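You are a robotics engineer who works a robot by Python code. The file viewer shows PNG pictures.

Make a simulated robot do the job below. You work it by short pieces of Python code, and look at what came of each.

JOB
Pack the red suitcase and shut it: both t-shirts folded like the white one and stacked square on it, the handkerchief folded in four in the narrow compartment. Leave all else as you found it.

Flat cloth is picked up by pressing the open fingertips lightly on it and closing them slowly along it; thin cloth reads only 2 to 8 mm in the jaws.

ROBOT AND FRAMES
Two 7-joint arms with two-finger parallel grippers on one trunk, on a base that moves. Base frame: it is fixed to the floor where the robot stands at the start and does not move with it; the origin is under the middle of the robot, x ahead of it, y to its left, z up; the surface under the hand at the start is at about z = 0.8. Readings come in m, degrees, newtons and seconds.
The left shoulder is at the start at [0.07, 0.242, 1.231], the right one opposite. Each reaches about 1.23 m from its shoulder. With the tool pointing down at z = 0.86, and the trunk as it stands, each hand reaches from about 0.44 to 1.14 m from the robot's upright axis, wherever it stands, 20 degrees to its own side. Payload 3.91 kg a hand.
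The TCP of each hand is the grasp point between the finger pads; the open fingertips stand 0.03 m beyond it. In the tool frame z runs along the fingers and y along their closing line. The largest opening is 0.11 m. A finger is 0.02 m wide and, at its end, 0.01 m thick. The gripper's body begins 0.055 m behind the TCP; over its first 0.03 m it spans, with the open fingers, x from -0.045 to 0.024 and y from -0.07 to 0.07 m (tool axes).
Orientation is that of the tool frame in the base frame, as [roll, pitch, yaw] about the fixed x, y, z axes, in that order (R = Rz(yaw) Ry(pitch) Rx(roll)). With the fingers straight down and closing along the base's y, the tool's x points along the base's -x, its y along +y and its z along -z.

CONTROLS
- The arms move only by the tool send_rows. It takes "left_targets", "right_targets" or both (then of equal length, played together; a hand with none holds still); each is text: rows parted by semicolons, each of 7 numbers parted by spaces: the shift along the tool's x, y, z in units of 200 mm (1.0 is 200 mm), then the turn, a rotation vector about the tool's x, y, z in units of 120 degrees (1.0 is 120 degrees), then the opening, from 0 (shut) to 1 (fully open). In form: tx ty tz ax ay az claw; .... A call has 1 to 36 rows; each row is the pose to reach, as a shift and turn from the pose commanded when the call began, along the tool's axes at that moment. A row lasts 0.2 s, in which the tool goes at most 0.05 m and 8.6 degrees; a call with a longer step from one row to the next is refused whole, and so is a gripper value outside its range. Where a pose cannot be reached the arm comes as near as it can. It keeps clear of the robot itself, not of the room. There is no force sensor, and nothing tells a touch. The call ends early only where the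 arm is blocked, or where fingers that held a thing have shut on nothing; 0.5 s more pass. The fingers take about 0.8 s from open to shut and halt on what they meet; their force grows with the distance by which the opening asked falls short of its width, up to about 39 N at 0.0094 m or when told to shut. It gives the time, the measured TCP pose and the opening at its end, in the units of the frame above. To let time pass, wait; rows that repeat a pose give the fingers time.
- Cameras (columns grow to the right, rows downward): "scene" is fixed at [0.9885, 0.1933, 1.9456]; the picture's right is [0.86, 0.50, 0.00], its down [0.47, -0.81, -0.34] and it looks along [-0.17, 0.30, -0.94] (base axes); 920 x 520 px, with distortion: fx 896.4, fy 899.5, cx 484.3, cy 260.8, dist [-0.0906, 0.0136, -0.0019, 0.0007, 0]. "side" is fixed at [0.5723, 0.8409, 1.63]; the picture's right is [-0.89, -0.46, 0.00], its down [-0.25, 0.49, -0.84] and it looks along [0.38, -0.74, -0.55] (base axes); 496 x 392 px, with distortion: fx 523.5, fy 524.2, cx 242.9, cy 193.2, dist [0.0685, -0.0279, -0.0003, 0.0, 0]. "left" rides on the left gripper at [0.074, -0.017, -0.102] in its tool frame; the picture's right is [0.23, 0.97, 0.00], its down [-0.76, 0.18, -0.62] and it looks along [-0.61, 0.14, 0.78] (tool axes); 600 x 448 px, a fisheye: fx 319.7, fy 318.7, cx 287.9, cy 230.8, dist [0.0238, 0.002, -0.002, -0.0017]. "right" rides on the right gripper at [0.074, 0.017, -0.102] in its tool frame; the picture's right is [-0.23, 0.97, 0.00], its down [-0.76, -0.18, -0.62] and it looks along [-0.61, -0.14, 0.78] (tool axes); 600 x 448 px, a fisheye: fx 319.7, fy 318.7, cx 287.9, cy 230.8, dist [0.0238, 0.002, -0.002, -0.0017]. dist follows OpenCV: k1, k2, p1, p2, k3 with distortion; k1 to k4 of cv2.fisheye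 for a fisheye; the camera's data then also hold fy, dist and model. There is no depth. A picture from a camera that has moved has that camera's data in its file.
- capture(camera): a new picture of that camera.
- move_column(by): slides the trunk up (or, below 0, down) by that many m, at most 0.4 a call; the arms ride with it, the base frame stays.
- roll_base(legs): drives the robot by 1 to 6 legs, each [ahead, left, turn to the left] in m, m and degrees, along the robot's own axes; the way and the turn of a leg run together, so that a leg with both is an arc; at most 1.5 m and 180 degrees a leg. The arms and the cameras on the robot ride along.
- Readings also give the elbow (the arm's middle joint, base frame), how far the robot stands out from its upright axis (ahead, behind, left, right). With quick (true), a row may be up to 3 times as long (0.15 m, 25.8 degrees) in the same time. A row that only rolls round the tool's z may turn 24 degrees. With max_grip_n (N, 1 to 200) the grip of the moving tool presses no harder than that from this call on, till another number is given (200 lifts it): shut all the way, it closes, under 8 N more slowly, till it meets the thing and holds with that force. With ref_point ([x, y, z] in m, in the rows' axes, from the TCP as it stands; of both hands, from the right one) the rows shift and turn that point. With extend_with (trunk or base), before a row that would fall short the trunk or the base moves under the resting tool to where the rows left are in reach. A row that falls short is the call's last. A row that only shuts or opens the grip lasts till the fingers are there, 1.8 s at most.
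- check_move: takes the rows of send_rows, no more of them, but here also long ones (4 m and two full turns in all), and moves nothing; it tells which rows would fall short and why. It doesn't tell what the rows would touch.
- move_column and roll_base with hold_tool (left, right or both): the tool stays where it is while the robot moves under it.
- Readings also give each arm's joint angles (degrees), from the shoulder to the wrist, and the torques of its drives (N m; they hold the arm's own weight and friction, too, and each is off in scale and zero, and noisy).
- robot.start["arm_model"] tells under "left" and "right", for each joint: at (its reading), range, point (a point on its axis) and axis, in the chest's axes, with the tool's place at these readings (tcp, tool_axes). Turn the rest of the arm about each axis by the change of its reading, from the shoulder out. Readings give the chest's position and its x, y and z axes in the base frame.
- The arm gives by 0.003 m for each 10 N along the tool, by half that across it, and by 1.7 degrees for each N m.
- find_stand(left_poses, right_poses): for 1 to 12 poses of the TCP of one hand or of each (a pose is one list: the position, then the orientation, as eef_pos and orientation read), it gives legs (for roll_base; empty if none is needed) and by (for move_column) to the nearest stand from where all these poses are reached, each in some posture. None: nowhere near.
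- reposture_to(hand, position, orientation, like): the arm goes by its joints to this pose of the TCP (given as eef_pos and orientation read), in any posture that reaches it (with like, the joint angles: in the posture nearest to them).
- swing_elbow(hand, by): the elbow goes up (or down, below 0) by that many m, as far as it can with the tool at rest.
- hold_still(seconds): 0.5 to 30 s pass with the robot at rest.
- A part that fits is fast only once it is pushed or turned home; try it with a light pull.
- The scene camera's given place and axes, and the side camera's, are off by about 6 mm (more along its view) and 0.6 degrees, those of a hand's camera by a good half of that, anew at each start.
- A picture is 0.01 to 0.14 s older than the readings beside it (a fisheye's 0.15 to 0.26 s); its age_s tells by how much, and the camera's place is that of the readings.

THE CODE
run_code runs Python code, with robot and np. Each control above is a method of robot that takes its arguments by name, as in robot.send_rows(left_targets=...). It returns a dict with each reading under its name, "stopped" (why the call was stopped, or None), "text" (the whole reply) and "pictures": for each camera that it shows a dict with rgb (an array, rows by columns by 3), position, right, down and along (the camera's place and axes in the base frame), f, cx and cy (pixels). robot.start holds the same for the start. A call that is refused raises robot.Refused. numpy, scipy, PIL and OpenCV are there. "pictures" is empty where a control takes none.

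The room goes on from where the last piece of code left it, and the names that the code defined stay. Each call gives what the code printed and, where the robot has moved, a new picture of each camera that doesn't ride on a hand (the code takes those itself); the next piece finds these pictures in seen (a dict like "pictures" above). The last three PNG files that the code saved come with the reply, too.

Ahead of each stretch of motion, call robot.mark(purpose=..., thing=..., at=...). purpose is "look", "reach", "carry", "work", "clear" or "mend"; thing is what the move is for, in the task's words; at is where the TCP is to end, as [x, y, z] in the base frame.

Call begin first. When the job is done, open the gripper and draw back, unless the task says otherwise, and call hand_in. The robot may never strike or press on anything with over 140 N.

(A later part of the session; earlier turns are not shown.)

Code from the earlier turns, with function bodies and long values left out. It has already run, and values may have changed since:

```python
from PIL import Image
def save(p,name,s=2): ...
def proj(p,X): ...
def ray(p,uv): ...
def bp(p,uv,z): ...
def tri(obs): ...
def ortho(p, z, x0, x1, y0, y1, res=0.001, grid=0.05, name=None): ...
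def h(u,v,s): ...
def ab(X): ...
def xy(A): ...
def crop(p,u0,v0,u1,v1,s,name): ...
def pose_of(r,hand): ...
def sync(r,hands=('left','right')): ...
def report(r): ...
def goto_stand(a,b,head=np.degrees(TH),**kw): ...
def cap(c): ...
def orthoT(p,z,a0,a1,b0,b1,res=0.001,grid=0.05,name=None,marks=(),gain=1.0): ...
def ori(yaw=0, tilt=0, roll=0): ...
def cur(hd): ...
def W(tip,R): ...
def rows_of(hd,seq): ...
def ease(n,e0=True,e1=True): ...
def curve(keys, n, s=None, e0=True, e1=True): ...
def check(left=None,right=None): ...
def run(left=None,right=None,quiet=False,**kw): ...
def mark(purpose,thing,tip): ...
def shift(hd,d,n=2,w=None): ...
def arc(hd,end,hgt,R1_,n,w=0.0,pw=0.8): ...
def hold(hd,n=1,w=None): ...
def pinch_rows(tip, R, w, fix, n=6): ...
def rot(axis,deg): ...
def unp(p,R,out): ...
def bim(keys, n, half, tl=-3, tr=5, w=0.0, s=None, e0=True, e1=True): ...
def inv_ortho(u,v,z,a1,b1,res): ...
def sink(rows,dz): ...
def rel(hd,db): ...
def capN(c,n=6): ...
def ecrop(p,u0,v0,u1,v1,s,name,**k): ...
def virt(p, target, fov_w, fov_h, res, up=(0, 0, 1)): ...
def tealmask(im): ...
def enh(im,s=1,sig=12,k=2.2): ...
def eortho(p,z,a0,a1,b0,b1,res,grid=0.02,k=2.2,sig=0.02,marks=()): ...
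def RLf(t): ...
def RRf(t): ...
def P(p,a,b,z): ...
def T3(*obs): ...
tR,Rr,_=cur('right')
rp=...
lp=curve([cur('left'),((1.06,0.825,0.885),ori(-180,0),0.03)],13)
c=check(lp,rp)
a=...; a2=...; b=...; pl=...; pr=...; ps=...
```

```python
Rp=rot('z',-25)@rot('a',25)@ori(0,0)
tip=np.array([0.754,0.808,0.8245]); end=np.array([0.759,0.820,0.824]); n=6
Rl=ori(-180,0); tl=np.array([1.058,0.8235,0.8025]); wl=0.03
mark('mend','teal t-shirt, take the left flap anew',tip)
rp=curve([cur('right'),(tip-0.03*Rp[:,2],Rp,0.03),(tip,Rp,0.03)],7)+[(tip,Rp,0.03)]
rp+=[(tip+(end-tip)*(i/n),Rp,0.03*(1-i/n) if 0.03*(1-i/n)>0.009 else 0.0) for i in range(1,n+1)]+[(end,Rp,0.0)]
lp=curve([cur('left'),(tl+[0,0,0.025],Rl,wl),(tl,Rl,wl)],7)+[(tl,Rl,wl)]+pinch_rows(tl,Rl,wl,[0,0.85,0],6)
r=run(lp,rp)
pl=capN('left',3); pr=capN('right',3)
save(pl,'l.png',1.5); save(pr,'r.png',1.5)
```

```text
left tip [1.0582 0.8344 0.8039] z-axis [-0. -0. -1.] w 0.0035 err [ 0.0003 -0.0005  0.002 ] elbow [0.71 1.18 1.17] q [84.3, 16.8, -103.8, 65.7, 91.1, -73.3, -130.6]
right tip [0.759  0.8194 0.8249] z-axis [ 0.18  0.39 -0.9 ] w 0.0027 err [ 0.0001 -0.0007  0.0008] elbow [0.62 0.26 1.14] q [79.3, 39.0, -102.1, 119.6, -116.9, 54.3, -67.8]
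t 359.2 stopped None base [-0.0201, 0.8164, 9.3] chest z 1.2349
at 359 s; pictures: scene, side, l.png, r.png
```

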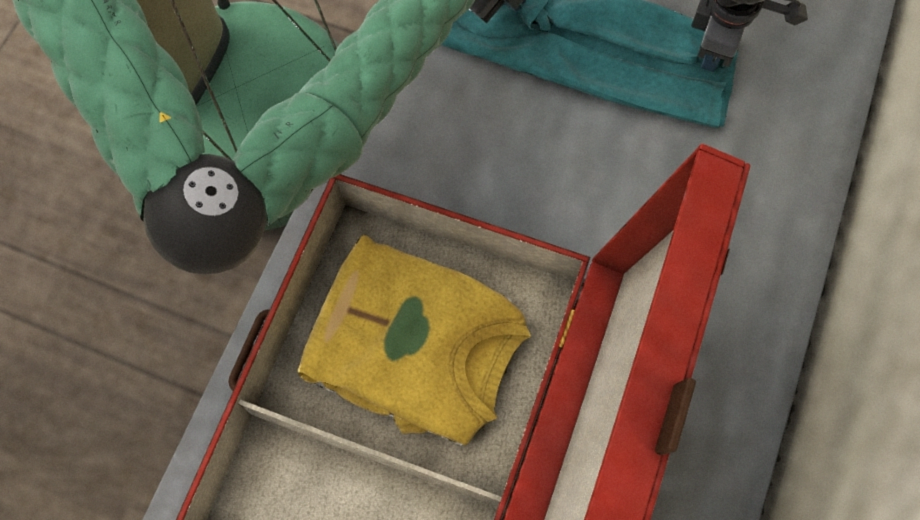

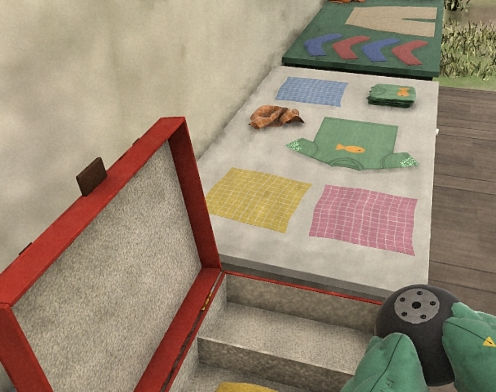

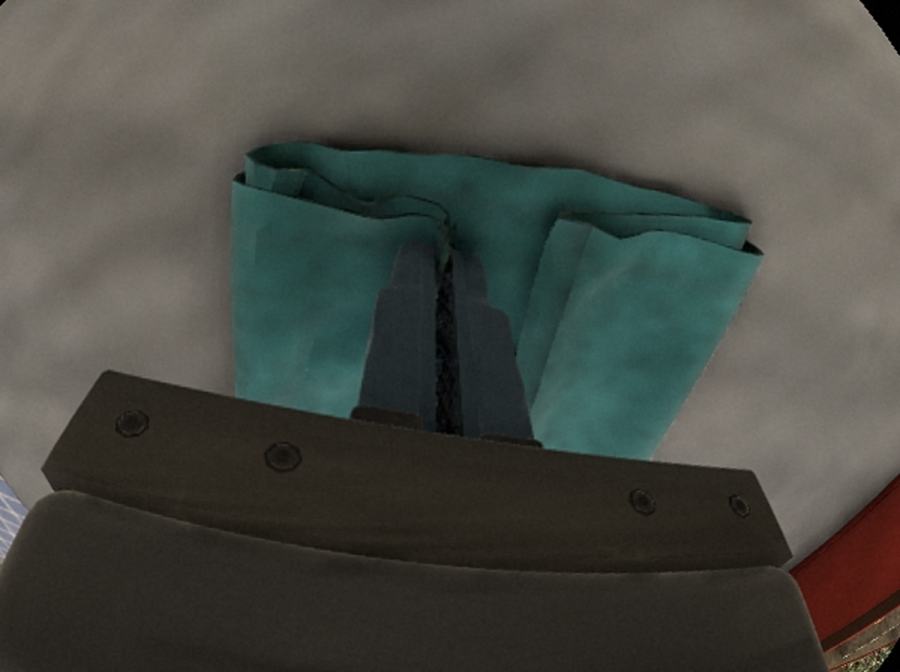

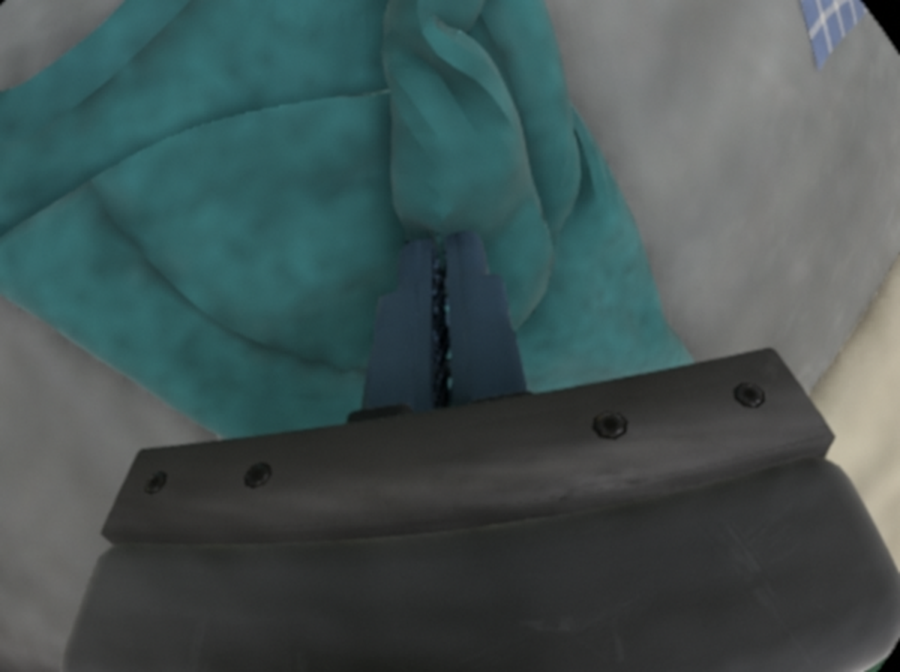

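```python
mark('work','teal t-shirt, stand the left flap up',(0.712,0.955,0.905))
s=[0,0.5,1]
rp=curve([cur('right'),((0.735,0.875,0.885),rot('z',-22)@rot('a',10)@ori(0,0),0),((0.712,0.955,0.905),rot('z',-15)@rot('a',-10)@ori(0,0),0)],10,s=s)
lp=curve([cur('left'),((1.067,0.873,0.84),rot('a',-3)@ori(-180,0),0),((1.076,0.93,0.843),rot('a',-10)@ori(-180,0),0)],10,s=s)
c=check(lp,rp)
if 'every row' in c['text']:
    r=run(lp,rp)
    pl=capN('left'); pr=capN('right'); ps=capN('scene')
    a=eortho(pl,0.81,0.58,1.15,0.68,1.02,0.0007,grid=0.05);a2=eortho(ps,0.81,0.58,1.15,0.68,1.02,0.0007,grid=0.05); b=eortho(pr,0.81,0.58,1.15,0.68,1.02,0.0007,grid=0.05)
    Image.fromarray(np.hstack([a,a2,b])).save('o1.png'); save(pr,'r.png',2)
```

```text
left step [np.float64(0.013921742741888841), np.float64(1.7360000000000015)]
right step [np.float64(0.021861563589889728), np.float64(5.252106748235195)]
every row is in reach
left tip [1.0759 0.9325 0.8436] z-axis [-0.   -0.18 -0.98] w 0.0035 err [-0.0005  0.0025  0.0006] elbow [0.68 1.27 1.18] q [83.9, 27.2, -98.0, 68.9, 96.1, -71.0, -139.9]
right tip [0.7127 0.9566 0.9056] z-axis [-0.04 -0.17 -0.98] w 0.0023 err [0.0004 0.0017 0.0006] elbow [0.72 0.5  1.24] q [91.4, 10.9, -102.9, 106.5, -89.5, 86.8, -69.4]
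t 361.6 stopped None base [-0.0201, 0.8164, 9.3] chest z 1.2339
at 362 s; pictures: scene, side, o1.png, r.png
```

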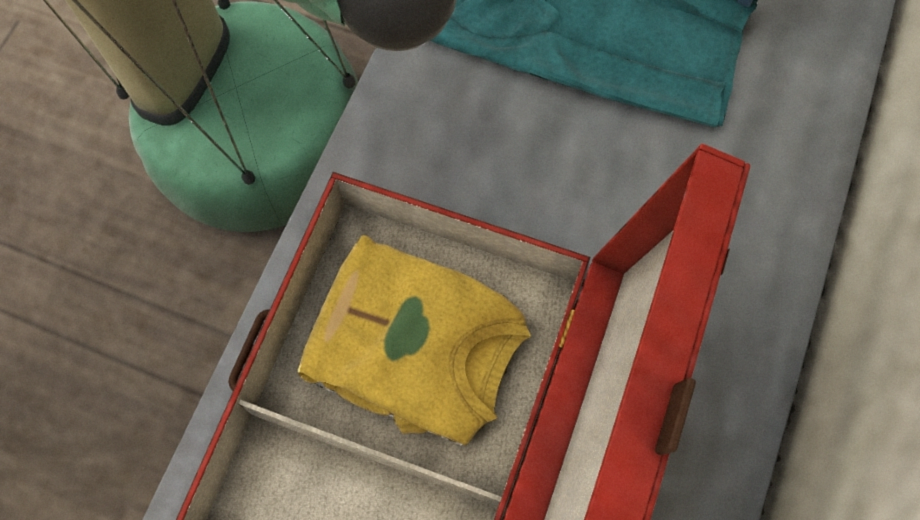

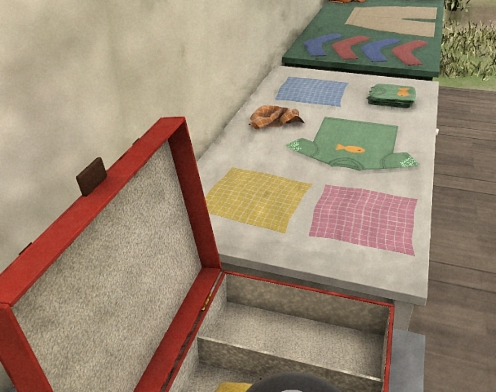

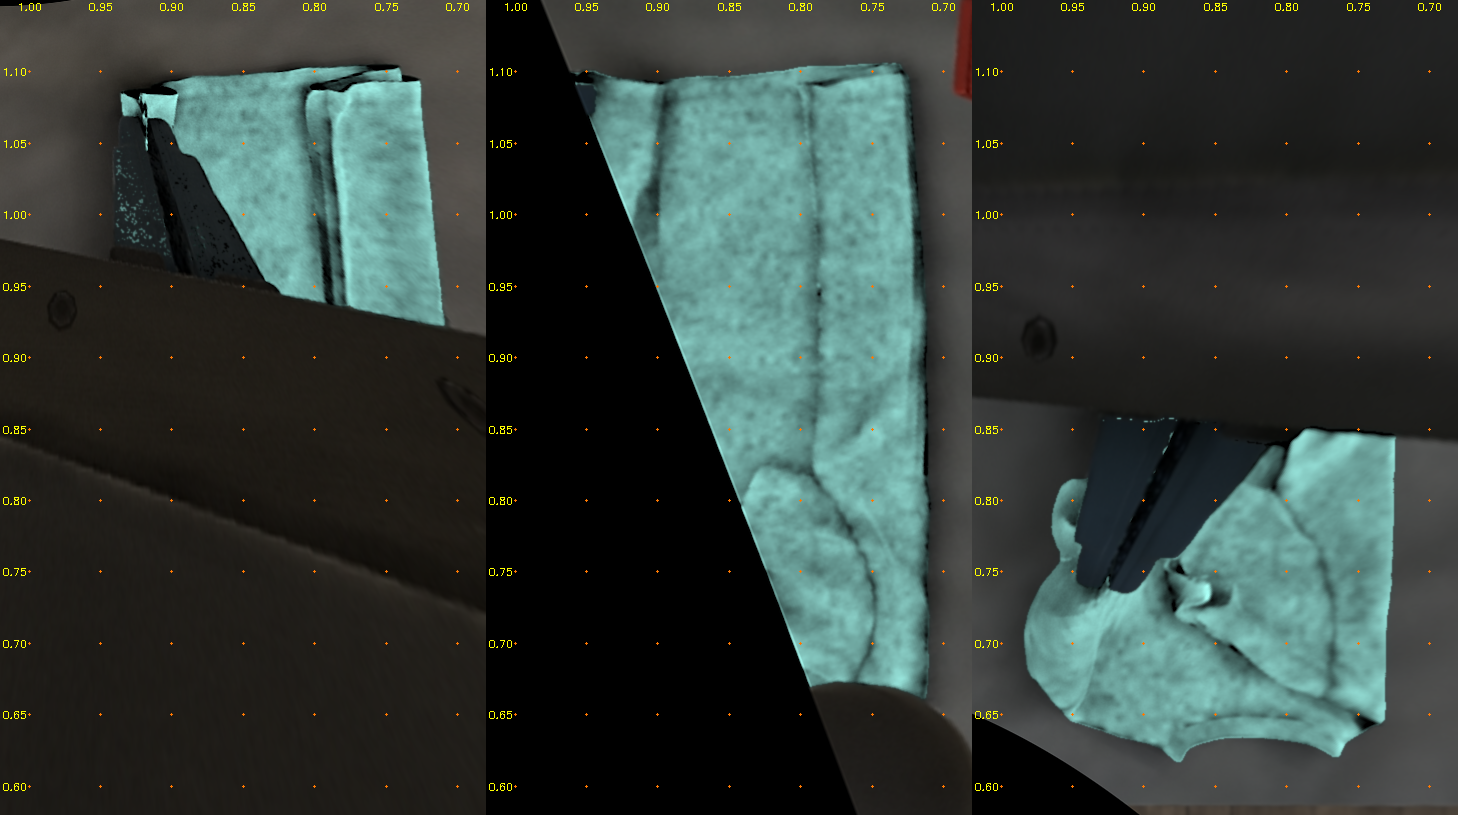

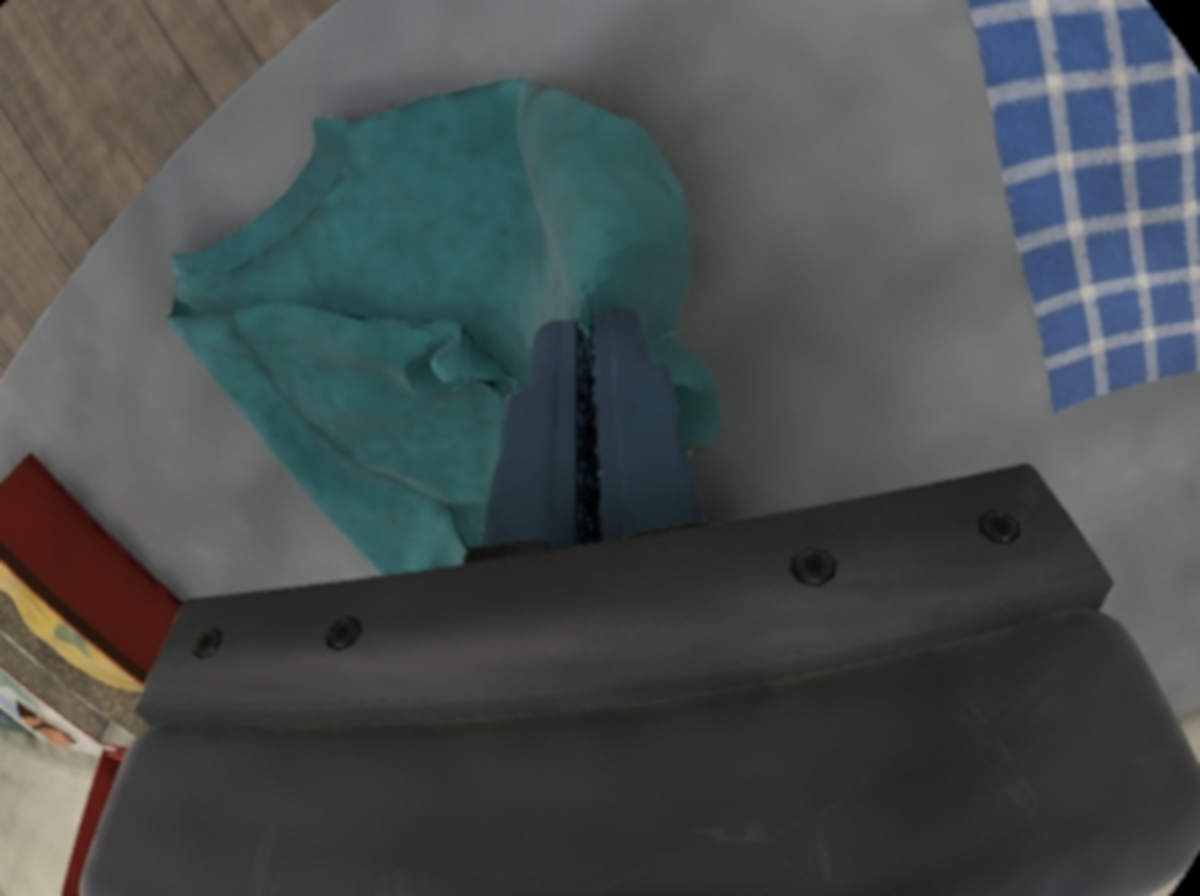

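```python
mark('work','teal t-shirt, fold left side in',(0.712,0.796,0.828))
s=[0,0.33,0.68,1]
rp=curve([cur('right'),((0.711,0.895,0.908),rot('a',4)@ori(-22,0),0),((0.711,0.832,0.878),rot('a',19)@ori(-30,0),0),((0.712,0.796,0.83),rot('a',32)@ori(-35,0),0)],12,s=s)
lp=curve([cur('left'),((1.076,0.912,0.846),rot('a',7)@ori(-180,0),0),((1.076,0.889,0.838),rot('a',24)@ori(-180,0),0),((1.077,0.876,0.823),rot('a',38)@ori(-180,0),0)],12,s=s)
c=check(lp,rp)
if 'every row' in c['text']:
    r=run(lp,rp)
    pl=capN('left'); pr=capN('right'); ps=capN('scene')
    a=eortho(pl,0.81,0.58,1.15,0.68,1.02,0.0007,grid=0.05);a2=eortho(ps,0.81,0.58,1.15,0.68,1.02,0.0007,grid=0.05); b=eortho(pr,0.81,0.58,1.15,0.68,1.02,0.0007,grid=0.05)
    Image.fromarray(np.hstack([a,a2,b])).save('o1.png'); save(pr,'r.png',2)
```

```text
left step [np.float64(0.010329223886833579), np.float64(5.031415343915349)]
right step [np.float64(0.024263209310873876), np.float64(5.028227676017254)]
every row is in reach
left tip [1.0767 0.875  0.8241] z-axis [-0.    0.62 -0.79] w 0.0031 err [ 0.     -0.001   0.0011] elbow [0.72 1.05 1.2 ] q [88.1, 3.3, -118.7, 52.9, 81.5, -95.0, -128.8]
right tip [0.7129 0.7954 0.8312] z-axis [ 0.01  0.53 -0.85] w 0.0023 err [ 0.0008 -0.0006  0.0012] elbow [0.57 0.21 1.12] q [74.9, 45.7, -98.2, 122.1, -102.8, 48.3, -69.0]
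t 364.9 stopped None base [-0.0201, 0.8163, 9.3] chest z 1.2351
at 365 s; pictures: scene, side, o1.png, r.png
```

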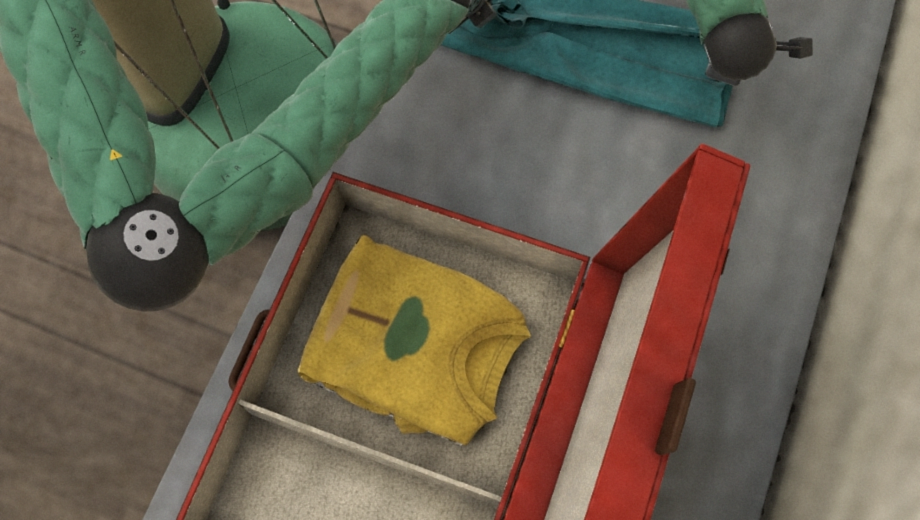

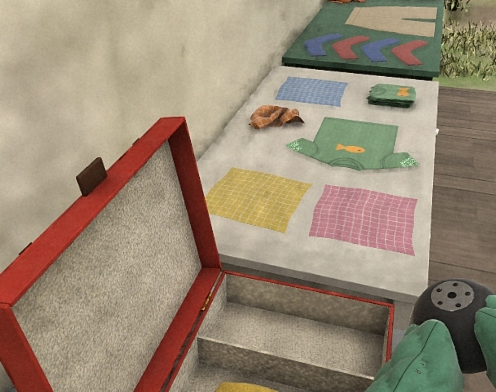

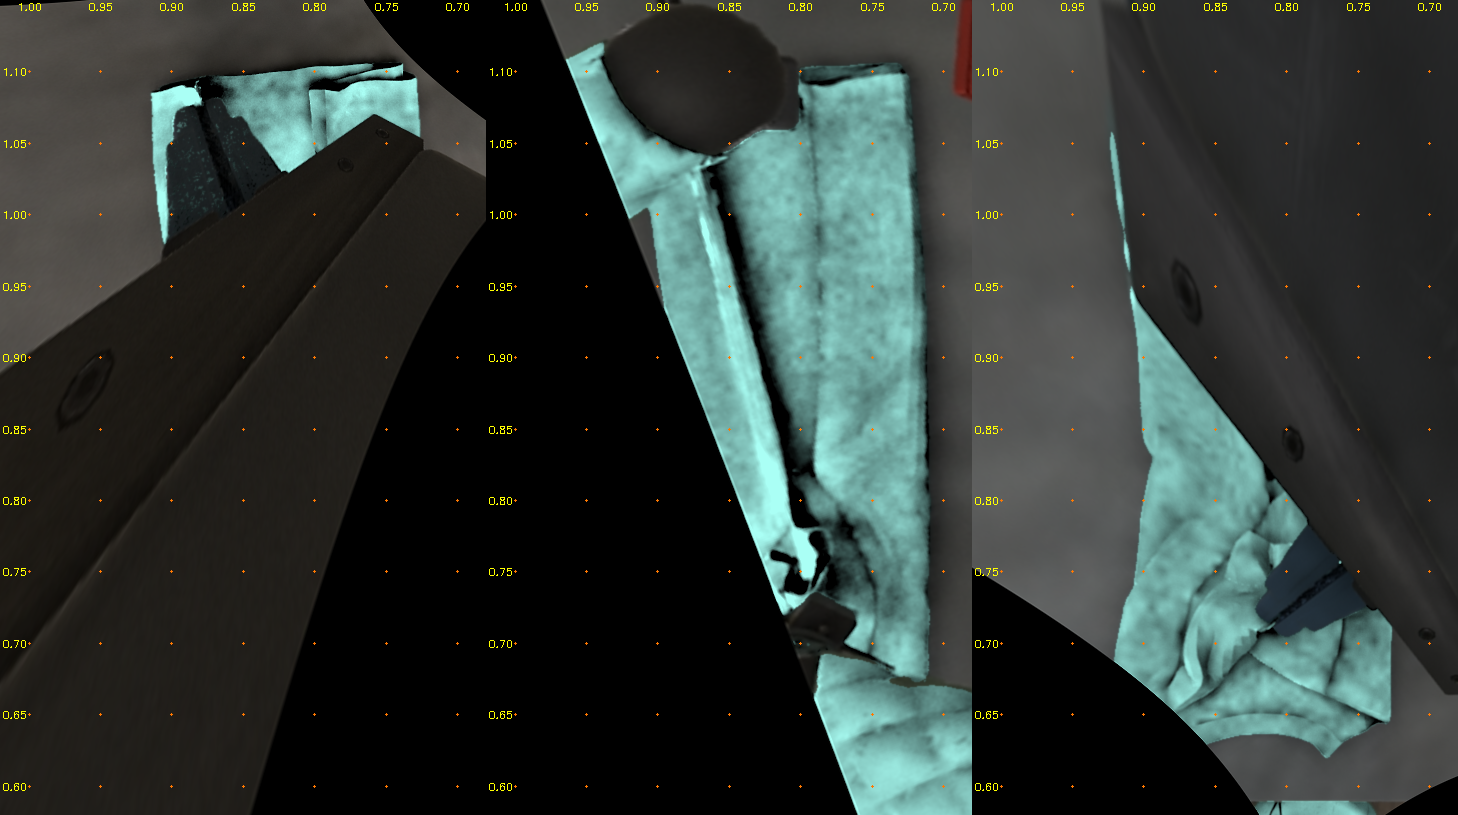

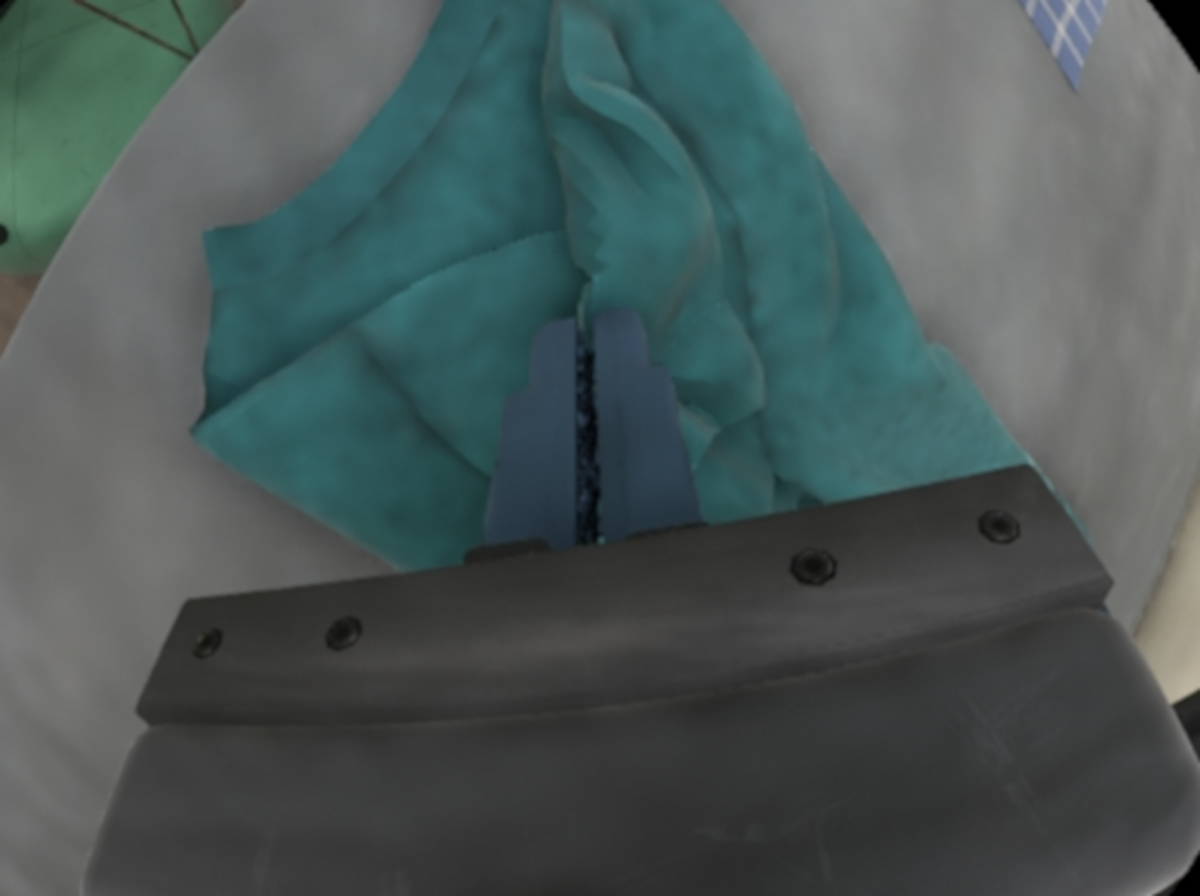

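```python
ecrop(ps,430,0,590,70,7,'s.png'); ecrop(pr,250,60,480,300,4,'r.png')
```

```text
at 365 s; pictures: s.png, r.png
```

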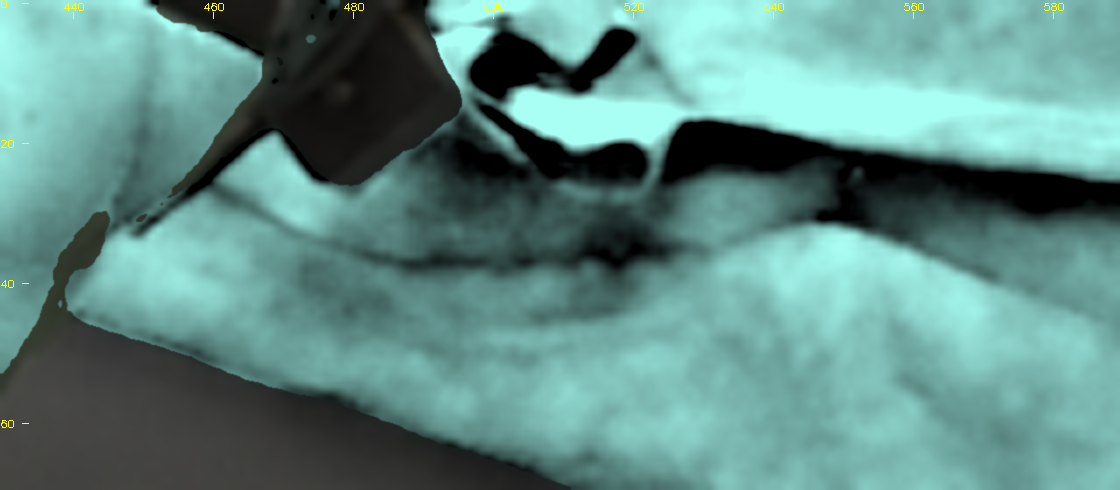

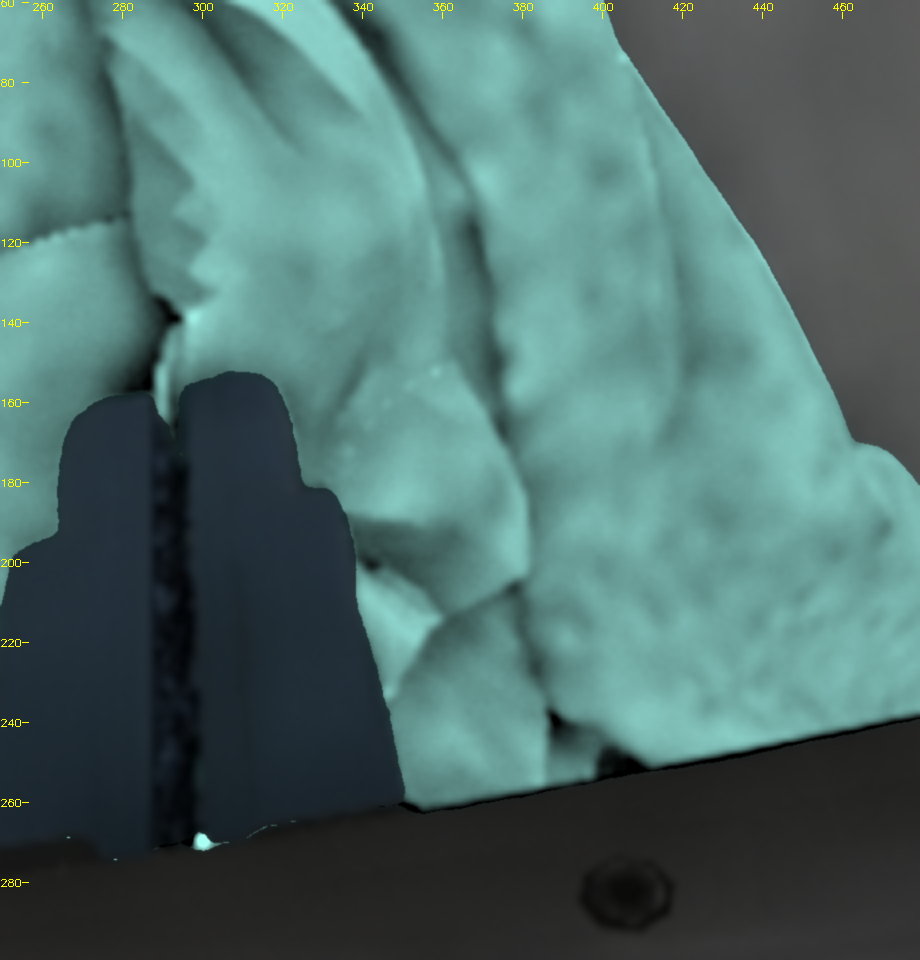

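```python
Rl=cur('left')[1];Rr=cur('right')[1]
mark('clear','teal t-shirt, left side',[1.06,0.90,0.95])
lp=curve([cur('left'),([1.083,0.875,0.821],Rl,0.0),([1.083,0.868,0.824],Rl,0.022),([1.083,0.857,0.831],Rl,0.025),([1.082,0.84,0.87],rot('a',26)@ori(-175,0),0.036),([1.06,0.915,0.94],ori(-100,-2),0.042)],24,s=[0,0.14,0.25,0.32,0.46,1],e0=False)
rp=curve([cur('right'),([0.737,0.803,0.824],Rr,0.0),([0.736,0.797,0.827],Rr,0.022),([0.733,0.788,0.835],Rr,0.026),([0.745,0.765,0.885],rot('a',20)@ori(-42,0),0.034),([1.0,0.70,0.94],ori(-88,-4),0.042)],24,s=[0,0.14,0.25,0.32,0.46,1],e0=False)
c=check(lp,rp)
if 'every row' in c['text']:
    r=run(lp,rp)
    pl=capN('left'); pr=capN('right'); ps=capN('scene')
    a=eortho(pl,0.81,0.58,1.15,0.68,1.02,0.0007,grid=0.05);a2=eortho(ps,0.81,0.58,1.15,0.68,1.02,0.0007,grid=0.05); b=eortho(pr,0.81,0.58,1.15,0.68,1.02,0.0007,grid=0.05)
    Image.fromarray(np.hstack([a,a2,b])).save('o1.png'); save(pl,'l.png',2)
```

```text
left step [np.float64(0.018260618669693775), np.float64(6.960403700993102)]
right step [np.float64(0.024191911425540367), np.float64(4.9284341263069065)]
every row is in reach
left tip [1.06   0.9155 0.9399] z-axis [-0.01 -0.04 -1.  ] w 0.0421 err [-0.      0.0006 -0.0001] elbow [0.68 1.26 1.24] q [91.3, 26.2, -99.8, 73.7, 95.0, -79.7, -53.1]
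right tip [0.9998 0.7007 0.9406] z-axis [ 0.   -0.07 -1.  ] w 0.0402 err [-0.0003  0.0005  0.0006] elbow [0.67 0.33 1.25] q [91.4, 29.8, -99.5, 84.9, -90.8, 84.0, -36.4]
t 370.7 stopped None base [-0.0201, 0.8164, 9.3] chest z 1.2382
at 371 s; pictures: scene, side, o1.png, l.png
```

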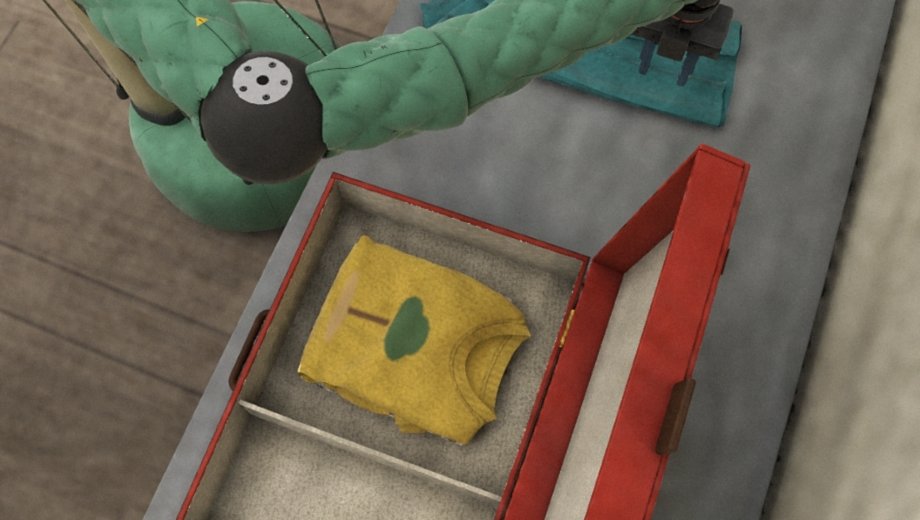

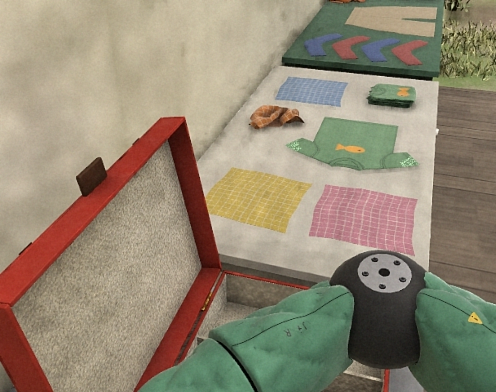

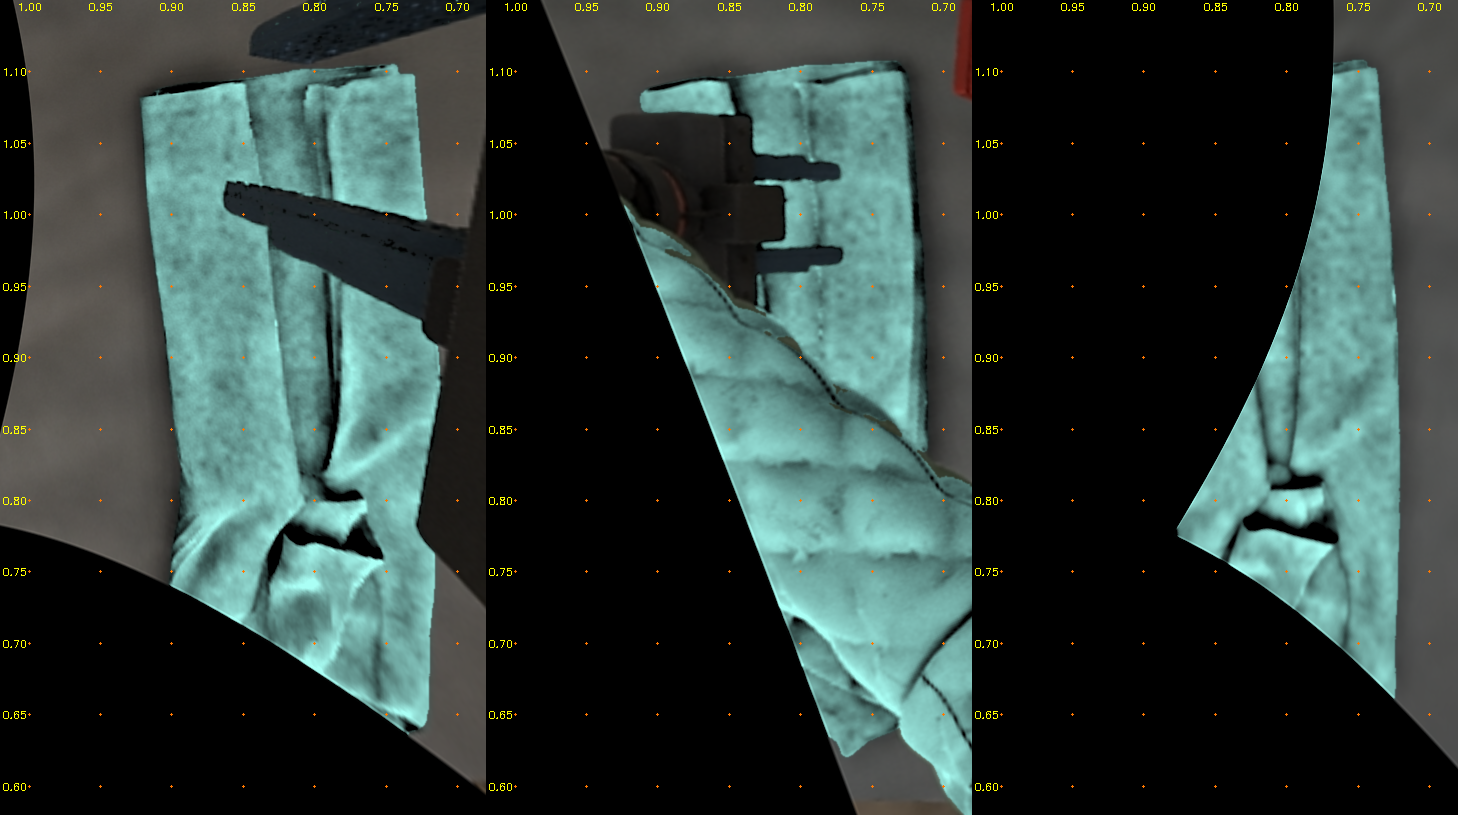

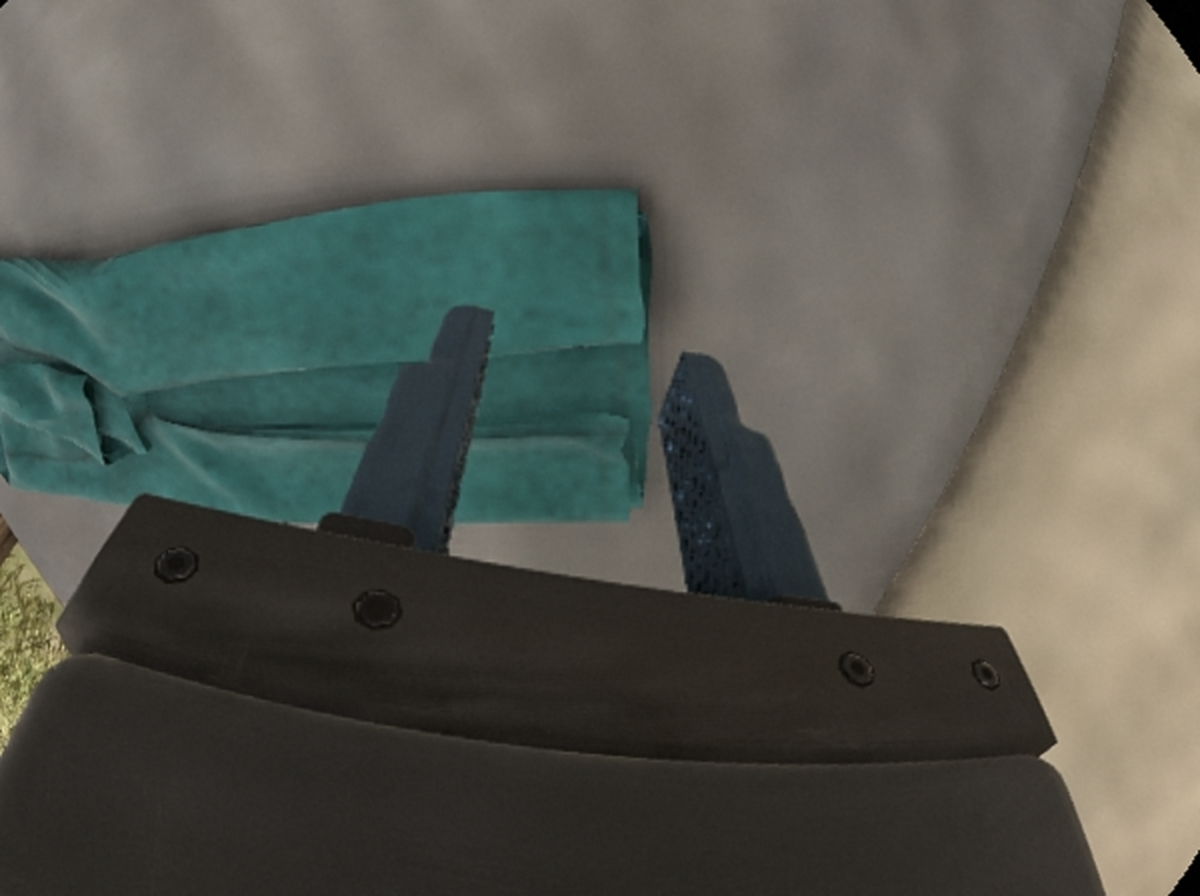

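```python
Rl,Rr=rot('b',5)@ori(-87,-3),rot('b',5)@ori(-87,2)
tl,tr=np.array([1.069,0.912,0.8007]),np.array([1.083,0.742,0.8007])
mark('reach','teal t-shirt, hem corners',tl)
wl,wr=0.042,0.042
lp=curve([cur('left'),(tl+[-0.002,0,0.035],Rl,wl),(tl,Rl,wl)],10,s=[0,0.75,1])+[(tl,Rl,wl)]+pinch_rows(tl,Rl,wl,[-0.7,-0.035,0],7)
rp=curve([cur('right'),(tr+[-0.004,-0.002,0.035],Rr,wr),(tr,Rr,wr)],10,s=[0,0.75,1])+[(tr,Rr,wr)]+pinch_rows(tr,Rr,wr,[-0.7,-0.035,0],7)
c=check(lp,rp)
if 'every row' in c['text']:
    r=run(lp,rp)
    pl=capN('left',3); pr=capN('right',3)
    save(pl,'l.png',1.5); save(pr,'r.png',1.5)
```

```text
left step [np.float64(0.017378182305270395), np.float64(2.311709534779462)]
right step [np.float64(0.022932017312296476), np.float64(1.3287785334671989)]
every row is in reach
left tip [1.0563 0.9109 0.8022] z-axis [-0.09 -0.05 -0.99] w 0.0043 err [ 0.0012 -0.0002  0.0021] elbow [0.69 1.23 1.17] q [83.0, 22.6, -101.5, 65.9, 95.1, -75.6, -44.6]
right tip [1.0704 0.742  0.8033] z-axis [-0.09  0.04 -1.  ] w 0.0062 err [0.001  0.0008 0.0033] elbow [0.7  0.43 1.15] q [81.6, 18.9, -98.6, 61.4, -86.8, 78.1, -50.7]
t 374.7 stopped None base [-0.0201, 0.8164, 9.3] chest z 1.2357
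at 375 s; pictures: scene, side, l.png, r.png
```

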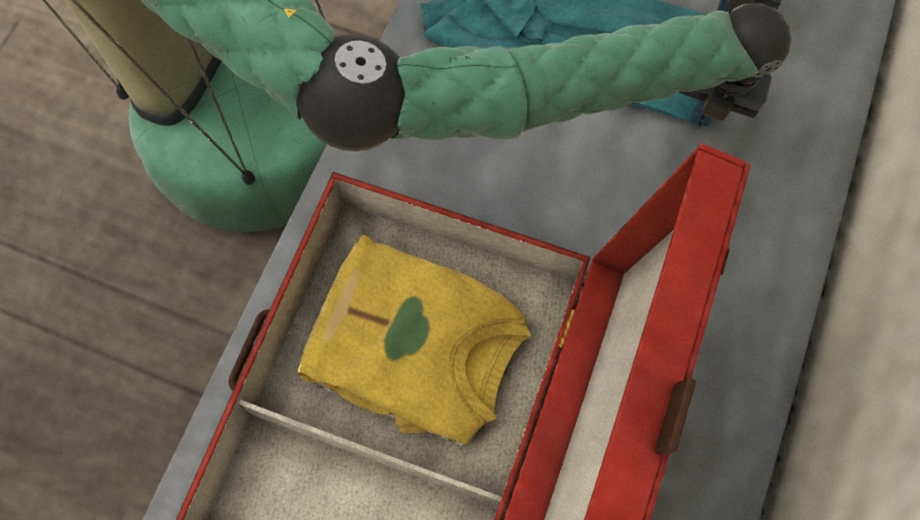

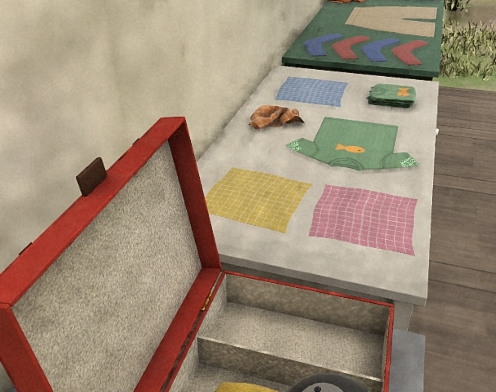

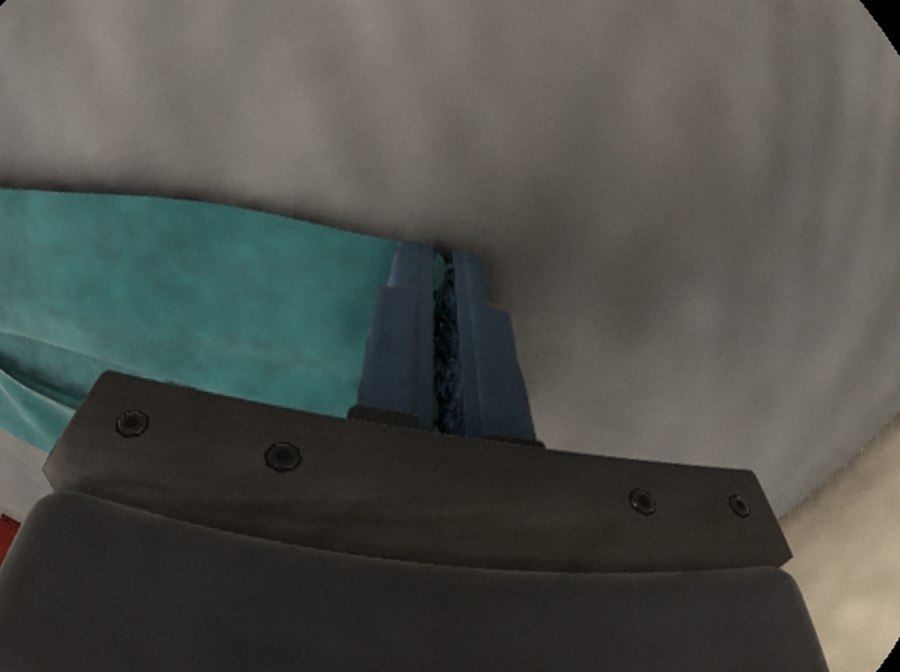

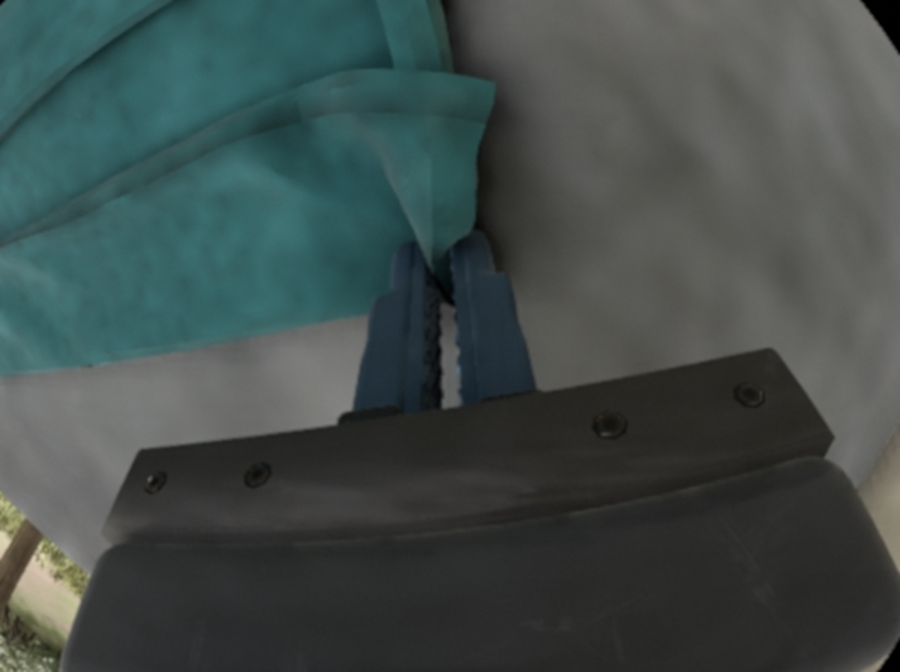

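```python
mark('work','teal t-shirt, fold in half',[0.695,0.903,0.845])
LP=arc('left',[0.697,0.903,0.847],0.128,rot('b',-28)@ori(-90,-3),22)
RP=arc('right',[0.700,0.736,0.840],0.132,rot('b',-28)@ori(-90,3),22)
c=check(LP,RP)
r=run(LP[:7],RP[:7])
pl=capN('left',3); pr=capN('right',3)
save(pl,'l.png',1.5); save(pr,'r.png',1.5)
```

```text
left step [np.float64(0.030971008723714985), np.float64(1.8794058773957592)]
right step [np.float64(0.031776371530276695), np.float64(1.8787587170805777)]
every row is in reach
left tip [0.983  0.9097 0.9093] z-axis [ 0.07 -0.05 -1.  ] w 0.0043 err [-0.0007 -0.0001  0.0016] elbow [0.66 1.31 1.24] q [91.6, 32.3, -102.8, 89.9, 88.9, -73.1, -30.2]
right tip [0.9955 0.7393 0.911 ] z-axis [ 0.07  0.04 -1.  ] w 0.0062 err [-0.     -0.001   0.0016] elbow [0.67 0.33 1.22] q [89.1, 29.7, -98.9, 87.2, -93.1, 75.8, -34.1]
t 377.4 stopped None base [-0.0201, 0.8164, 9.3] chest z 1.2353
at 378 s; pictures: scene, side, l.png, r.png
```

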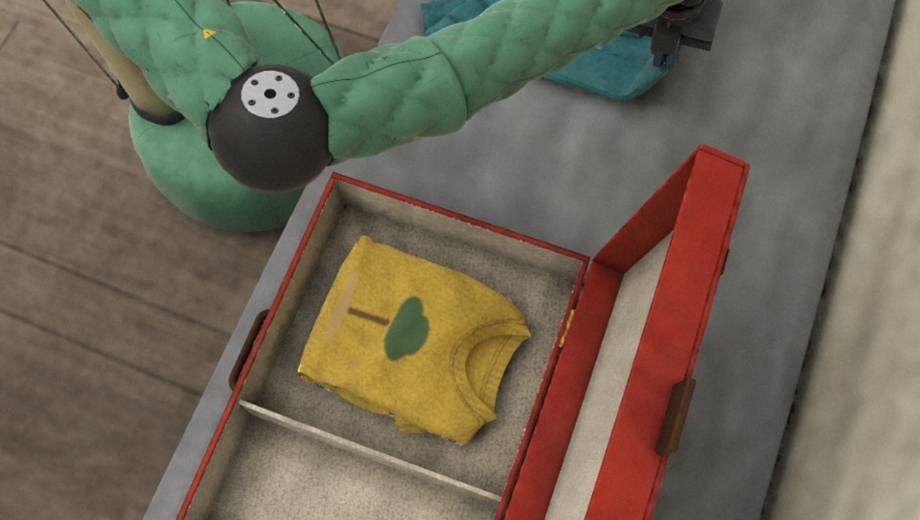

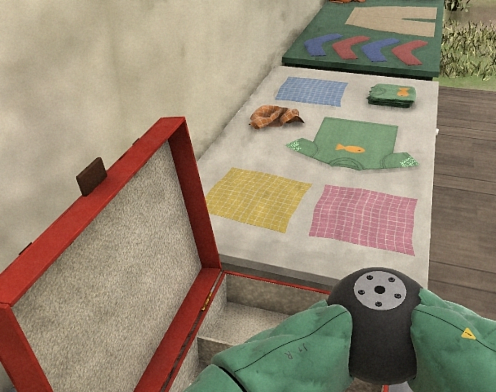

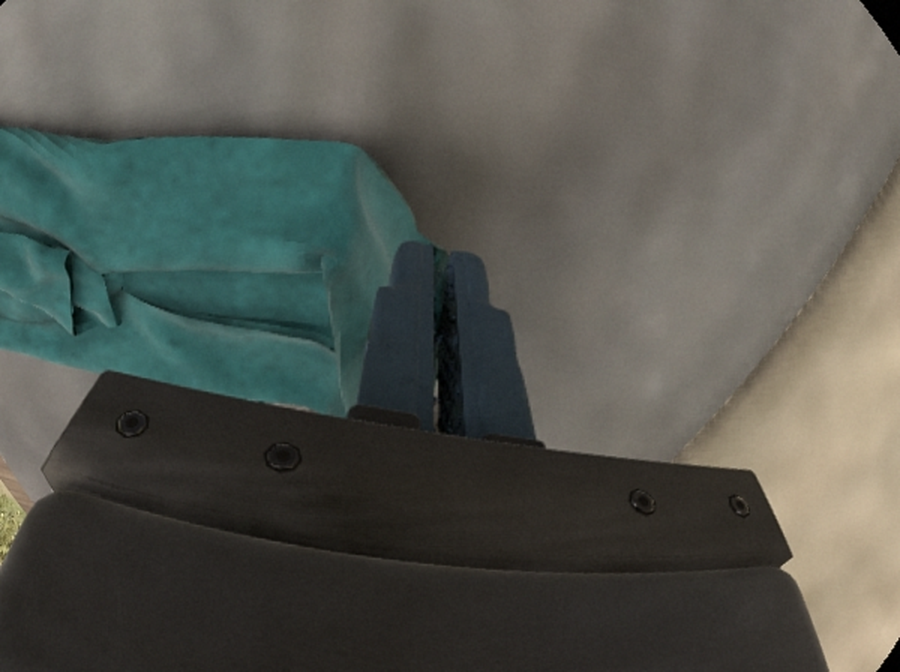

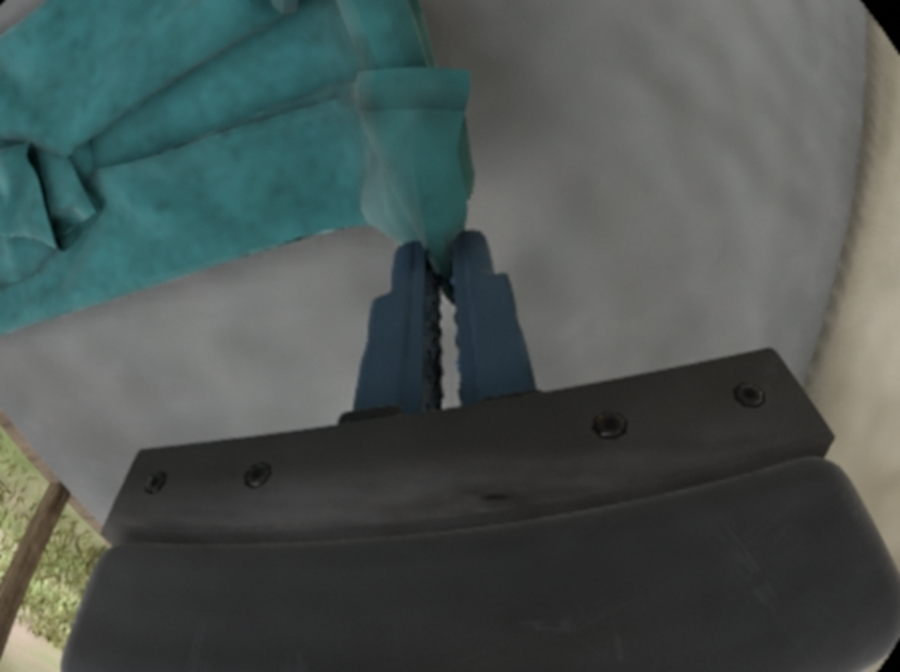

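```python
r=run(LP[7:],RP[7:])
pl=capN('left'); pr=capN('right'); ps=capN('scene')
a=eortho(pl,0.815,0.58,0.95,0.68,1.0,0.0006,grid=0.02);a2=eortho(ps,0.815,0.58,0.95,0.68,1.0,0.0006,grid=0.02)
Image.fromarray(np.hstack([a,a2])).save('o1.png')
save(pl,'l.png',1.5); save(pr,'r.png',1.5)
```

```text
left tip [0.6979 0.9034 0.8478] z-axis [ 0.47 -0.05 -0.88] w 0.0043 err [0.0009 0.0005 0.0008] elbow [0.6  1.39 1.2 ] q [86.8, 42.2, -113.5, 135.2, 40.1, -76.1, 13.6]
right tip [0.701  0.7356 0.8404] z-axis [ 0.47  0.05 -0.88] w 0.0051 err [ 0.0012 -0.0003  0.0004] elbow [0.61 0.24 1.17] q [82.7, 41.0, -109.7, 133.9, -140.6, 78.2, 12.2]
t 381.7 stopped None base [-0.0201, 0.8164, 9.3] chest z 1.2352
at 385 s; pictures: scene, side, o1.png, l.png, r.png
```

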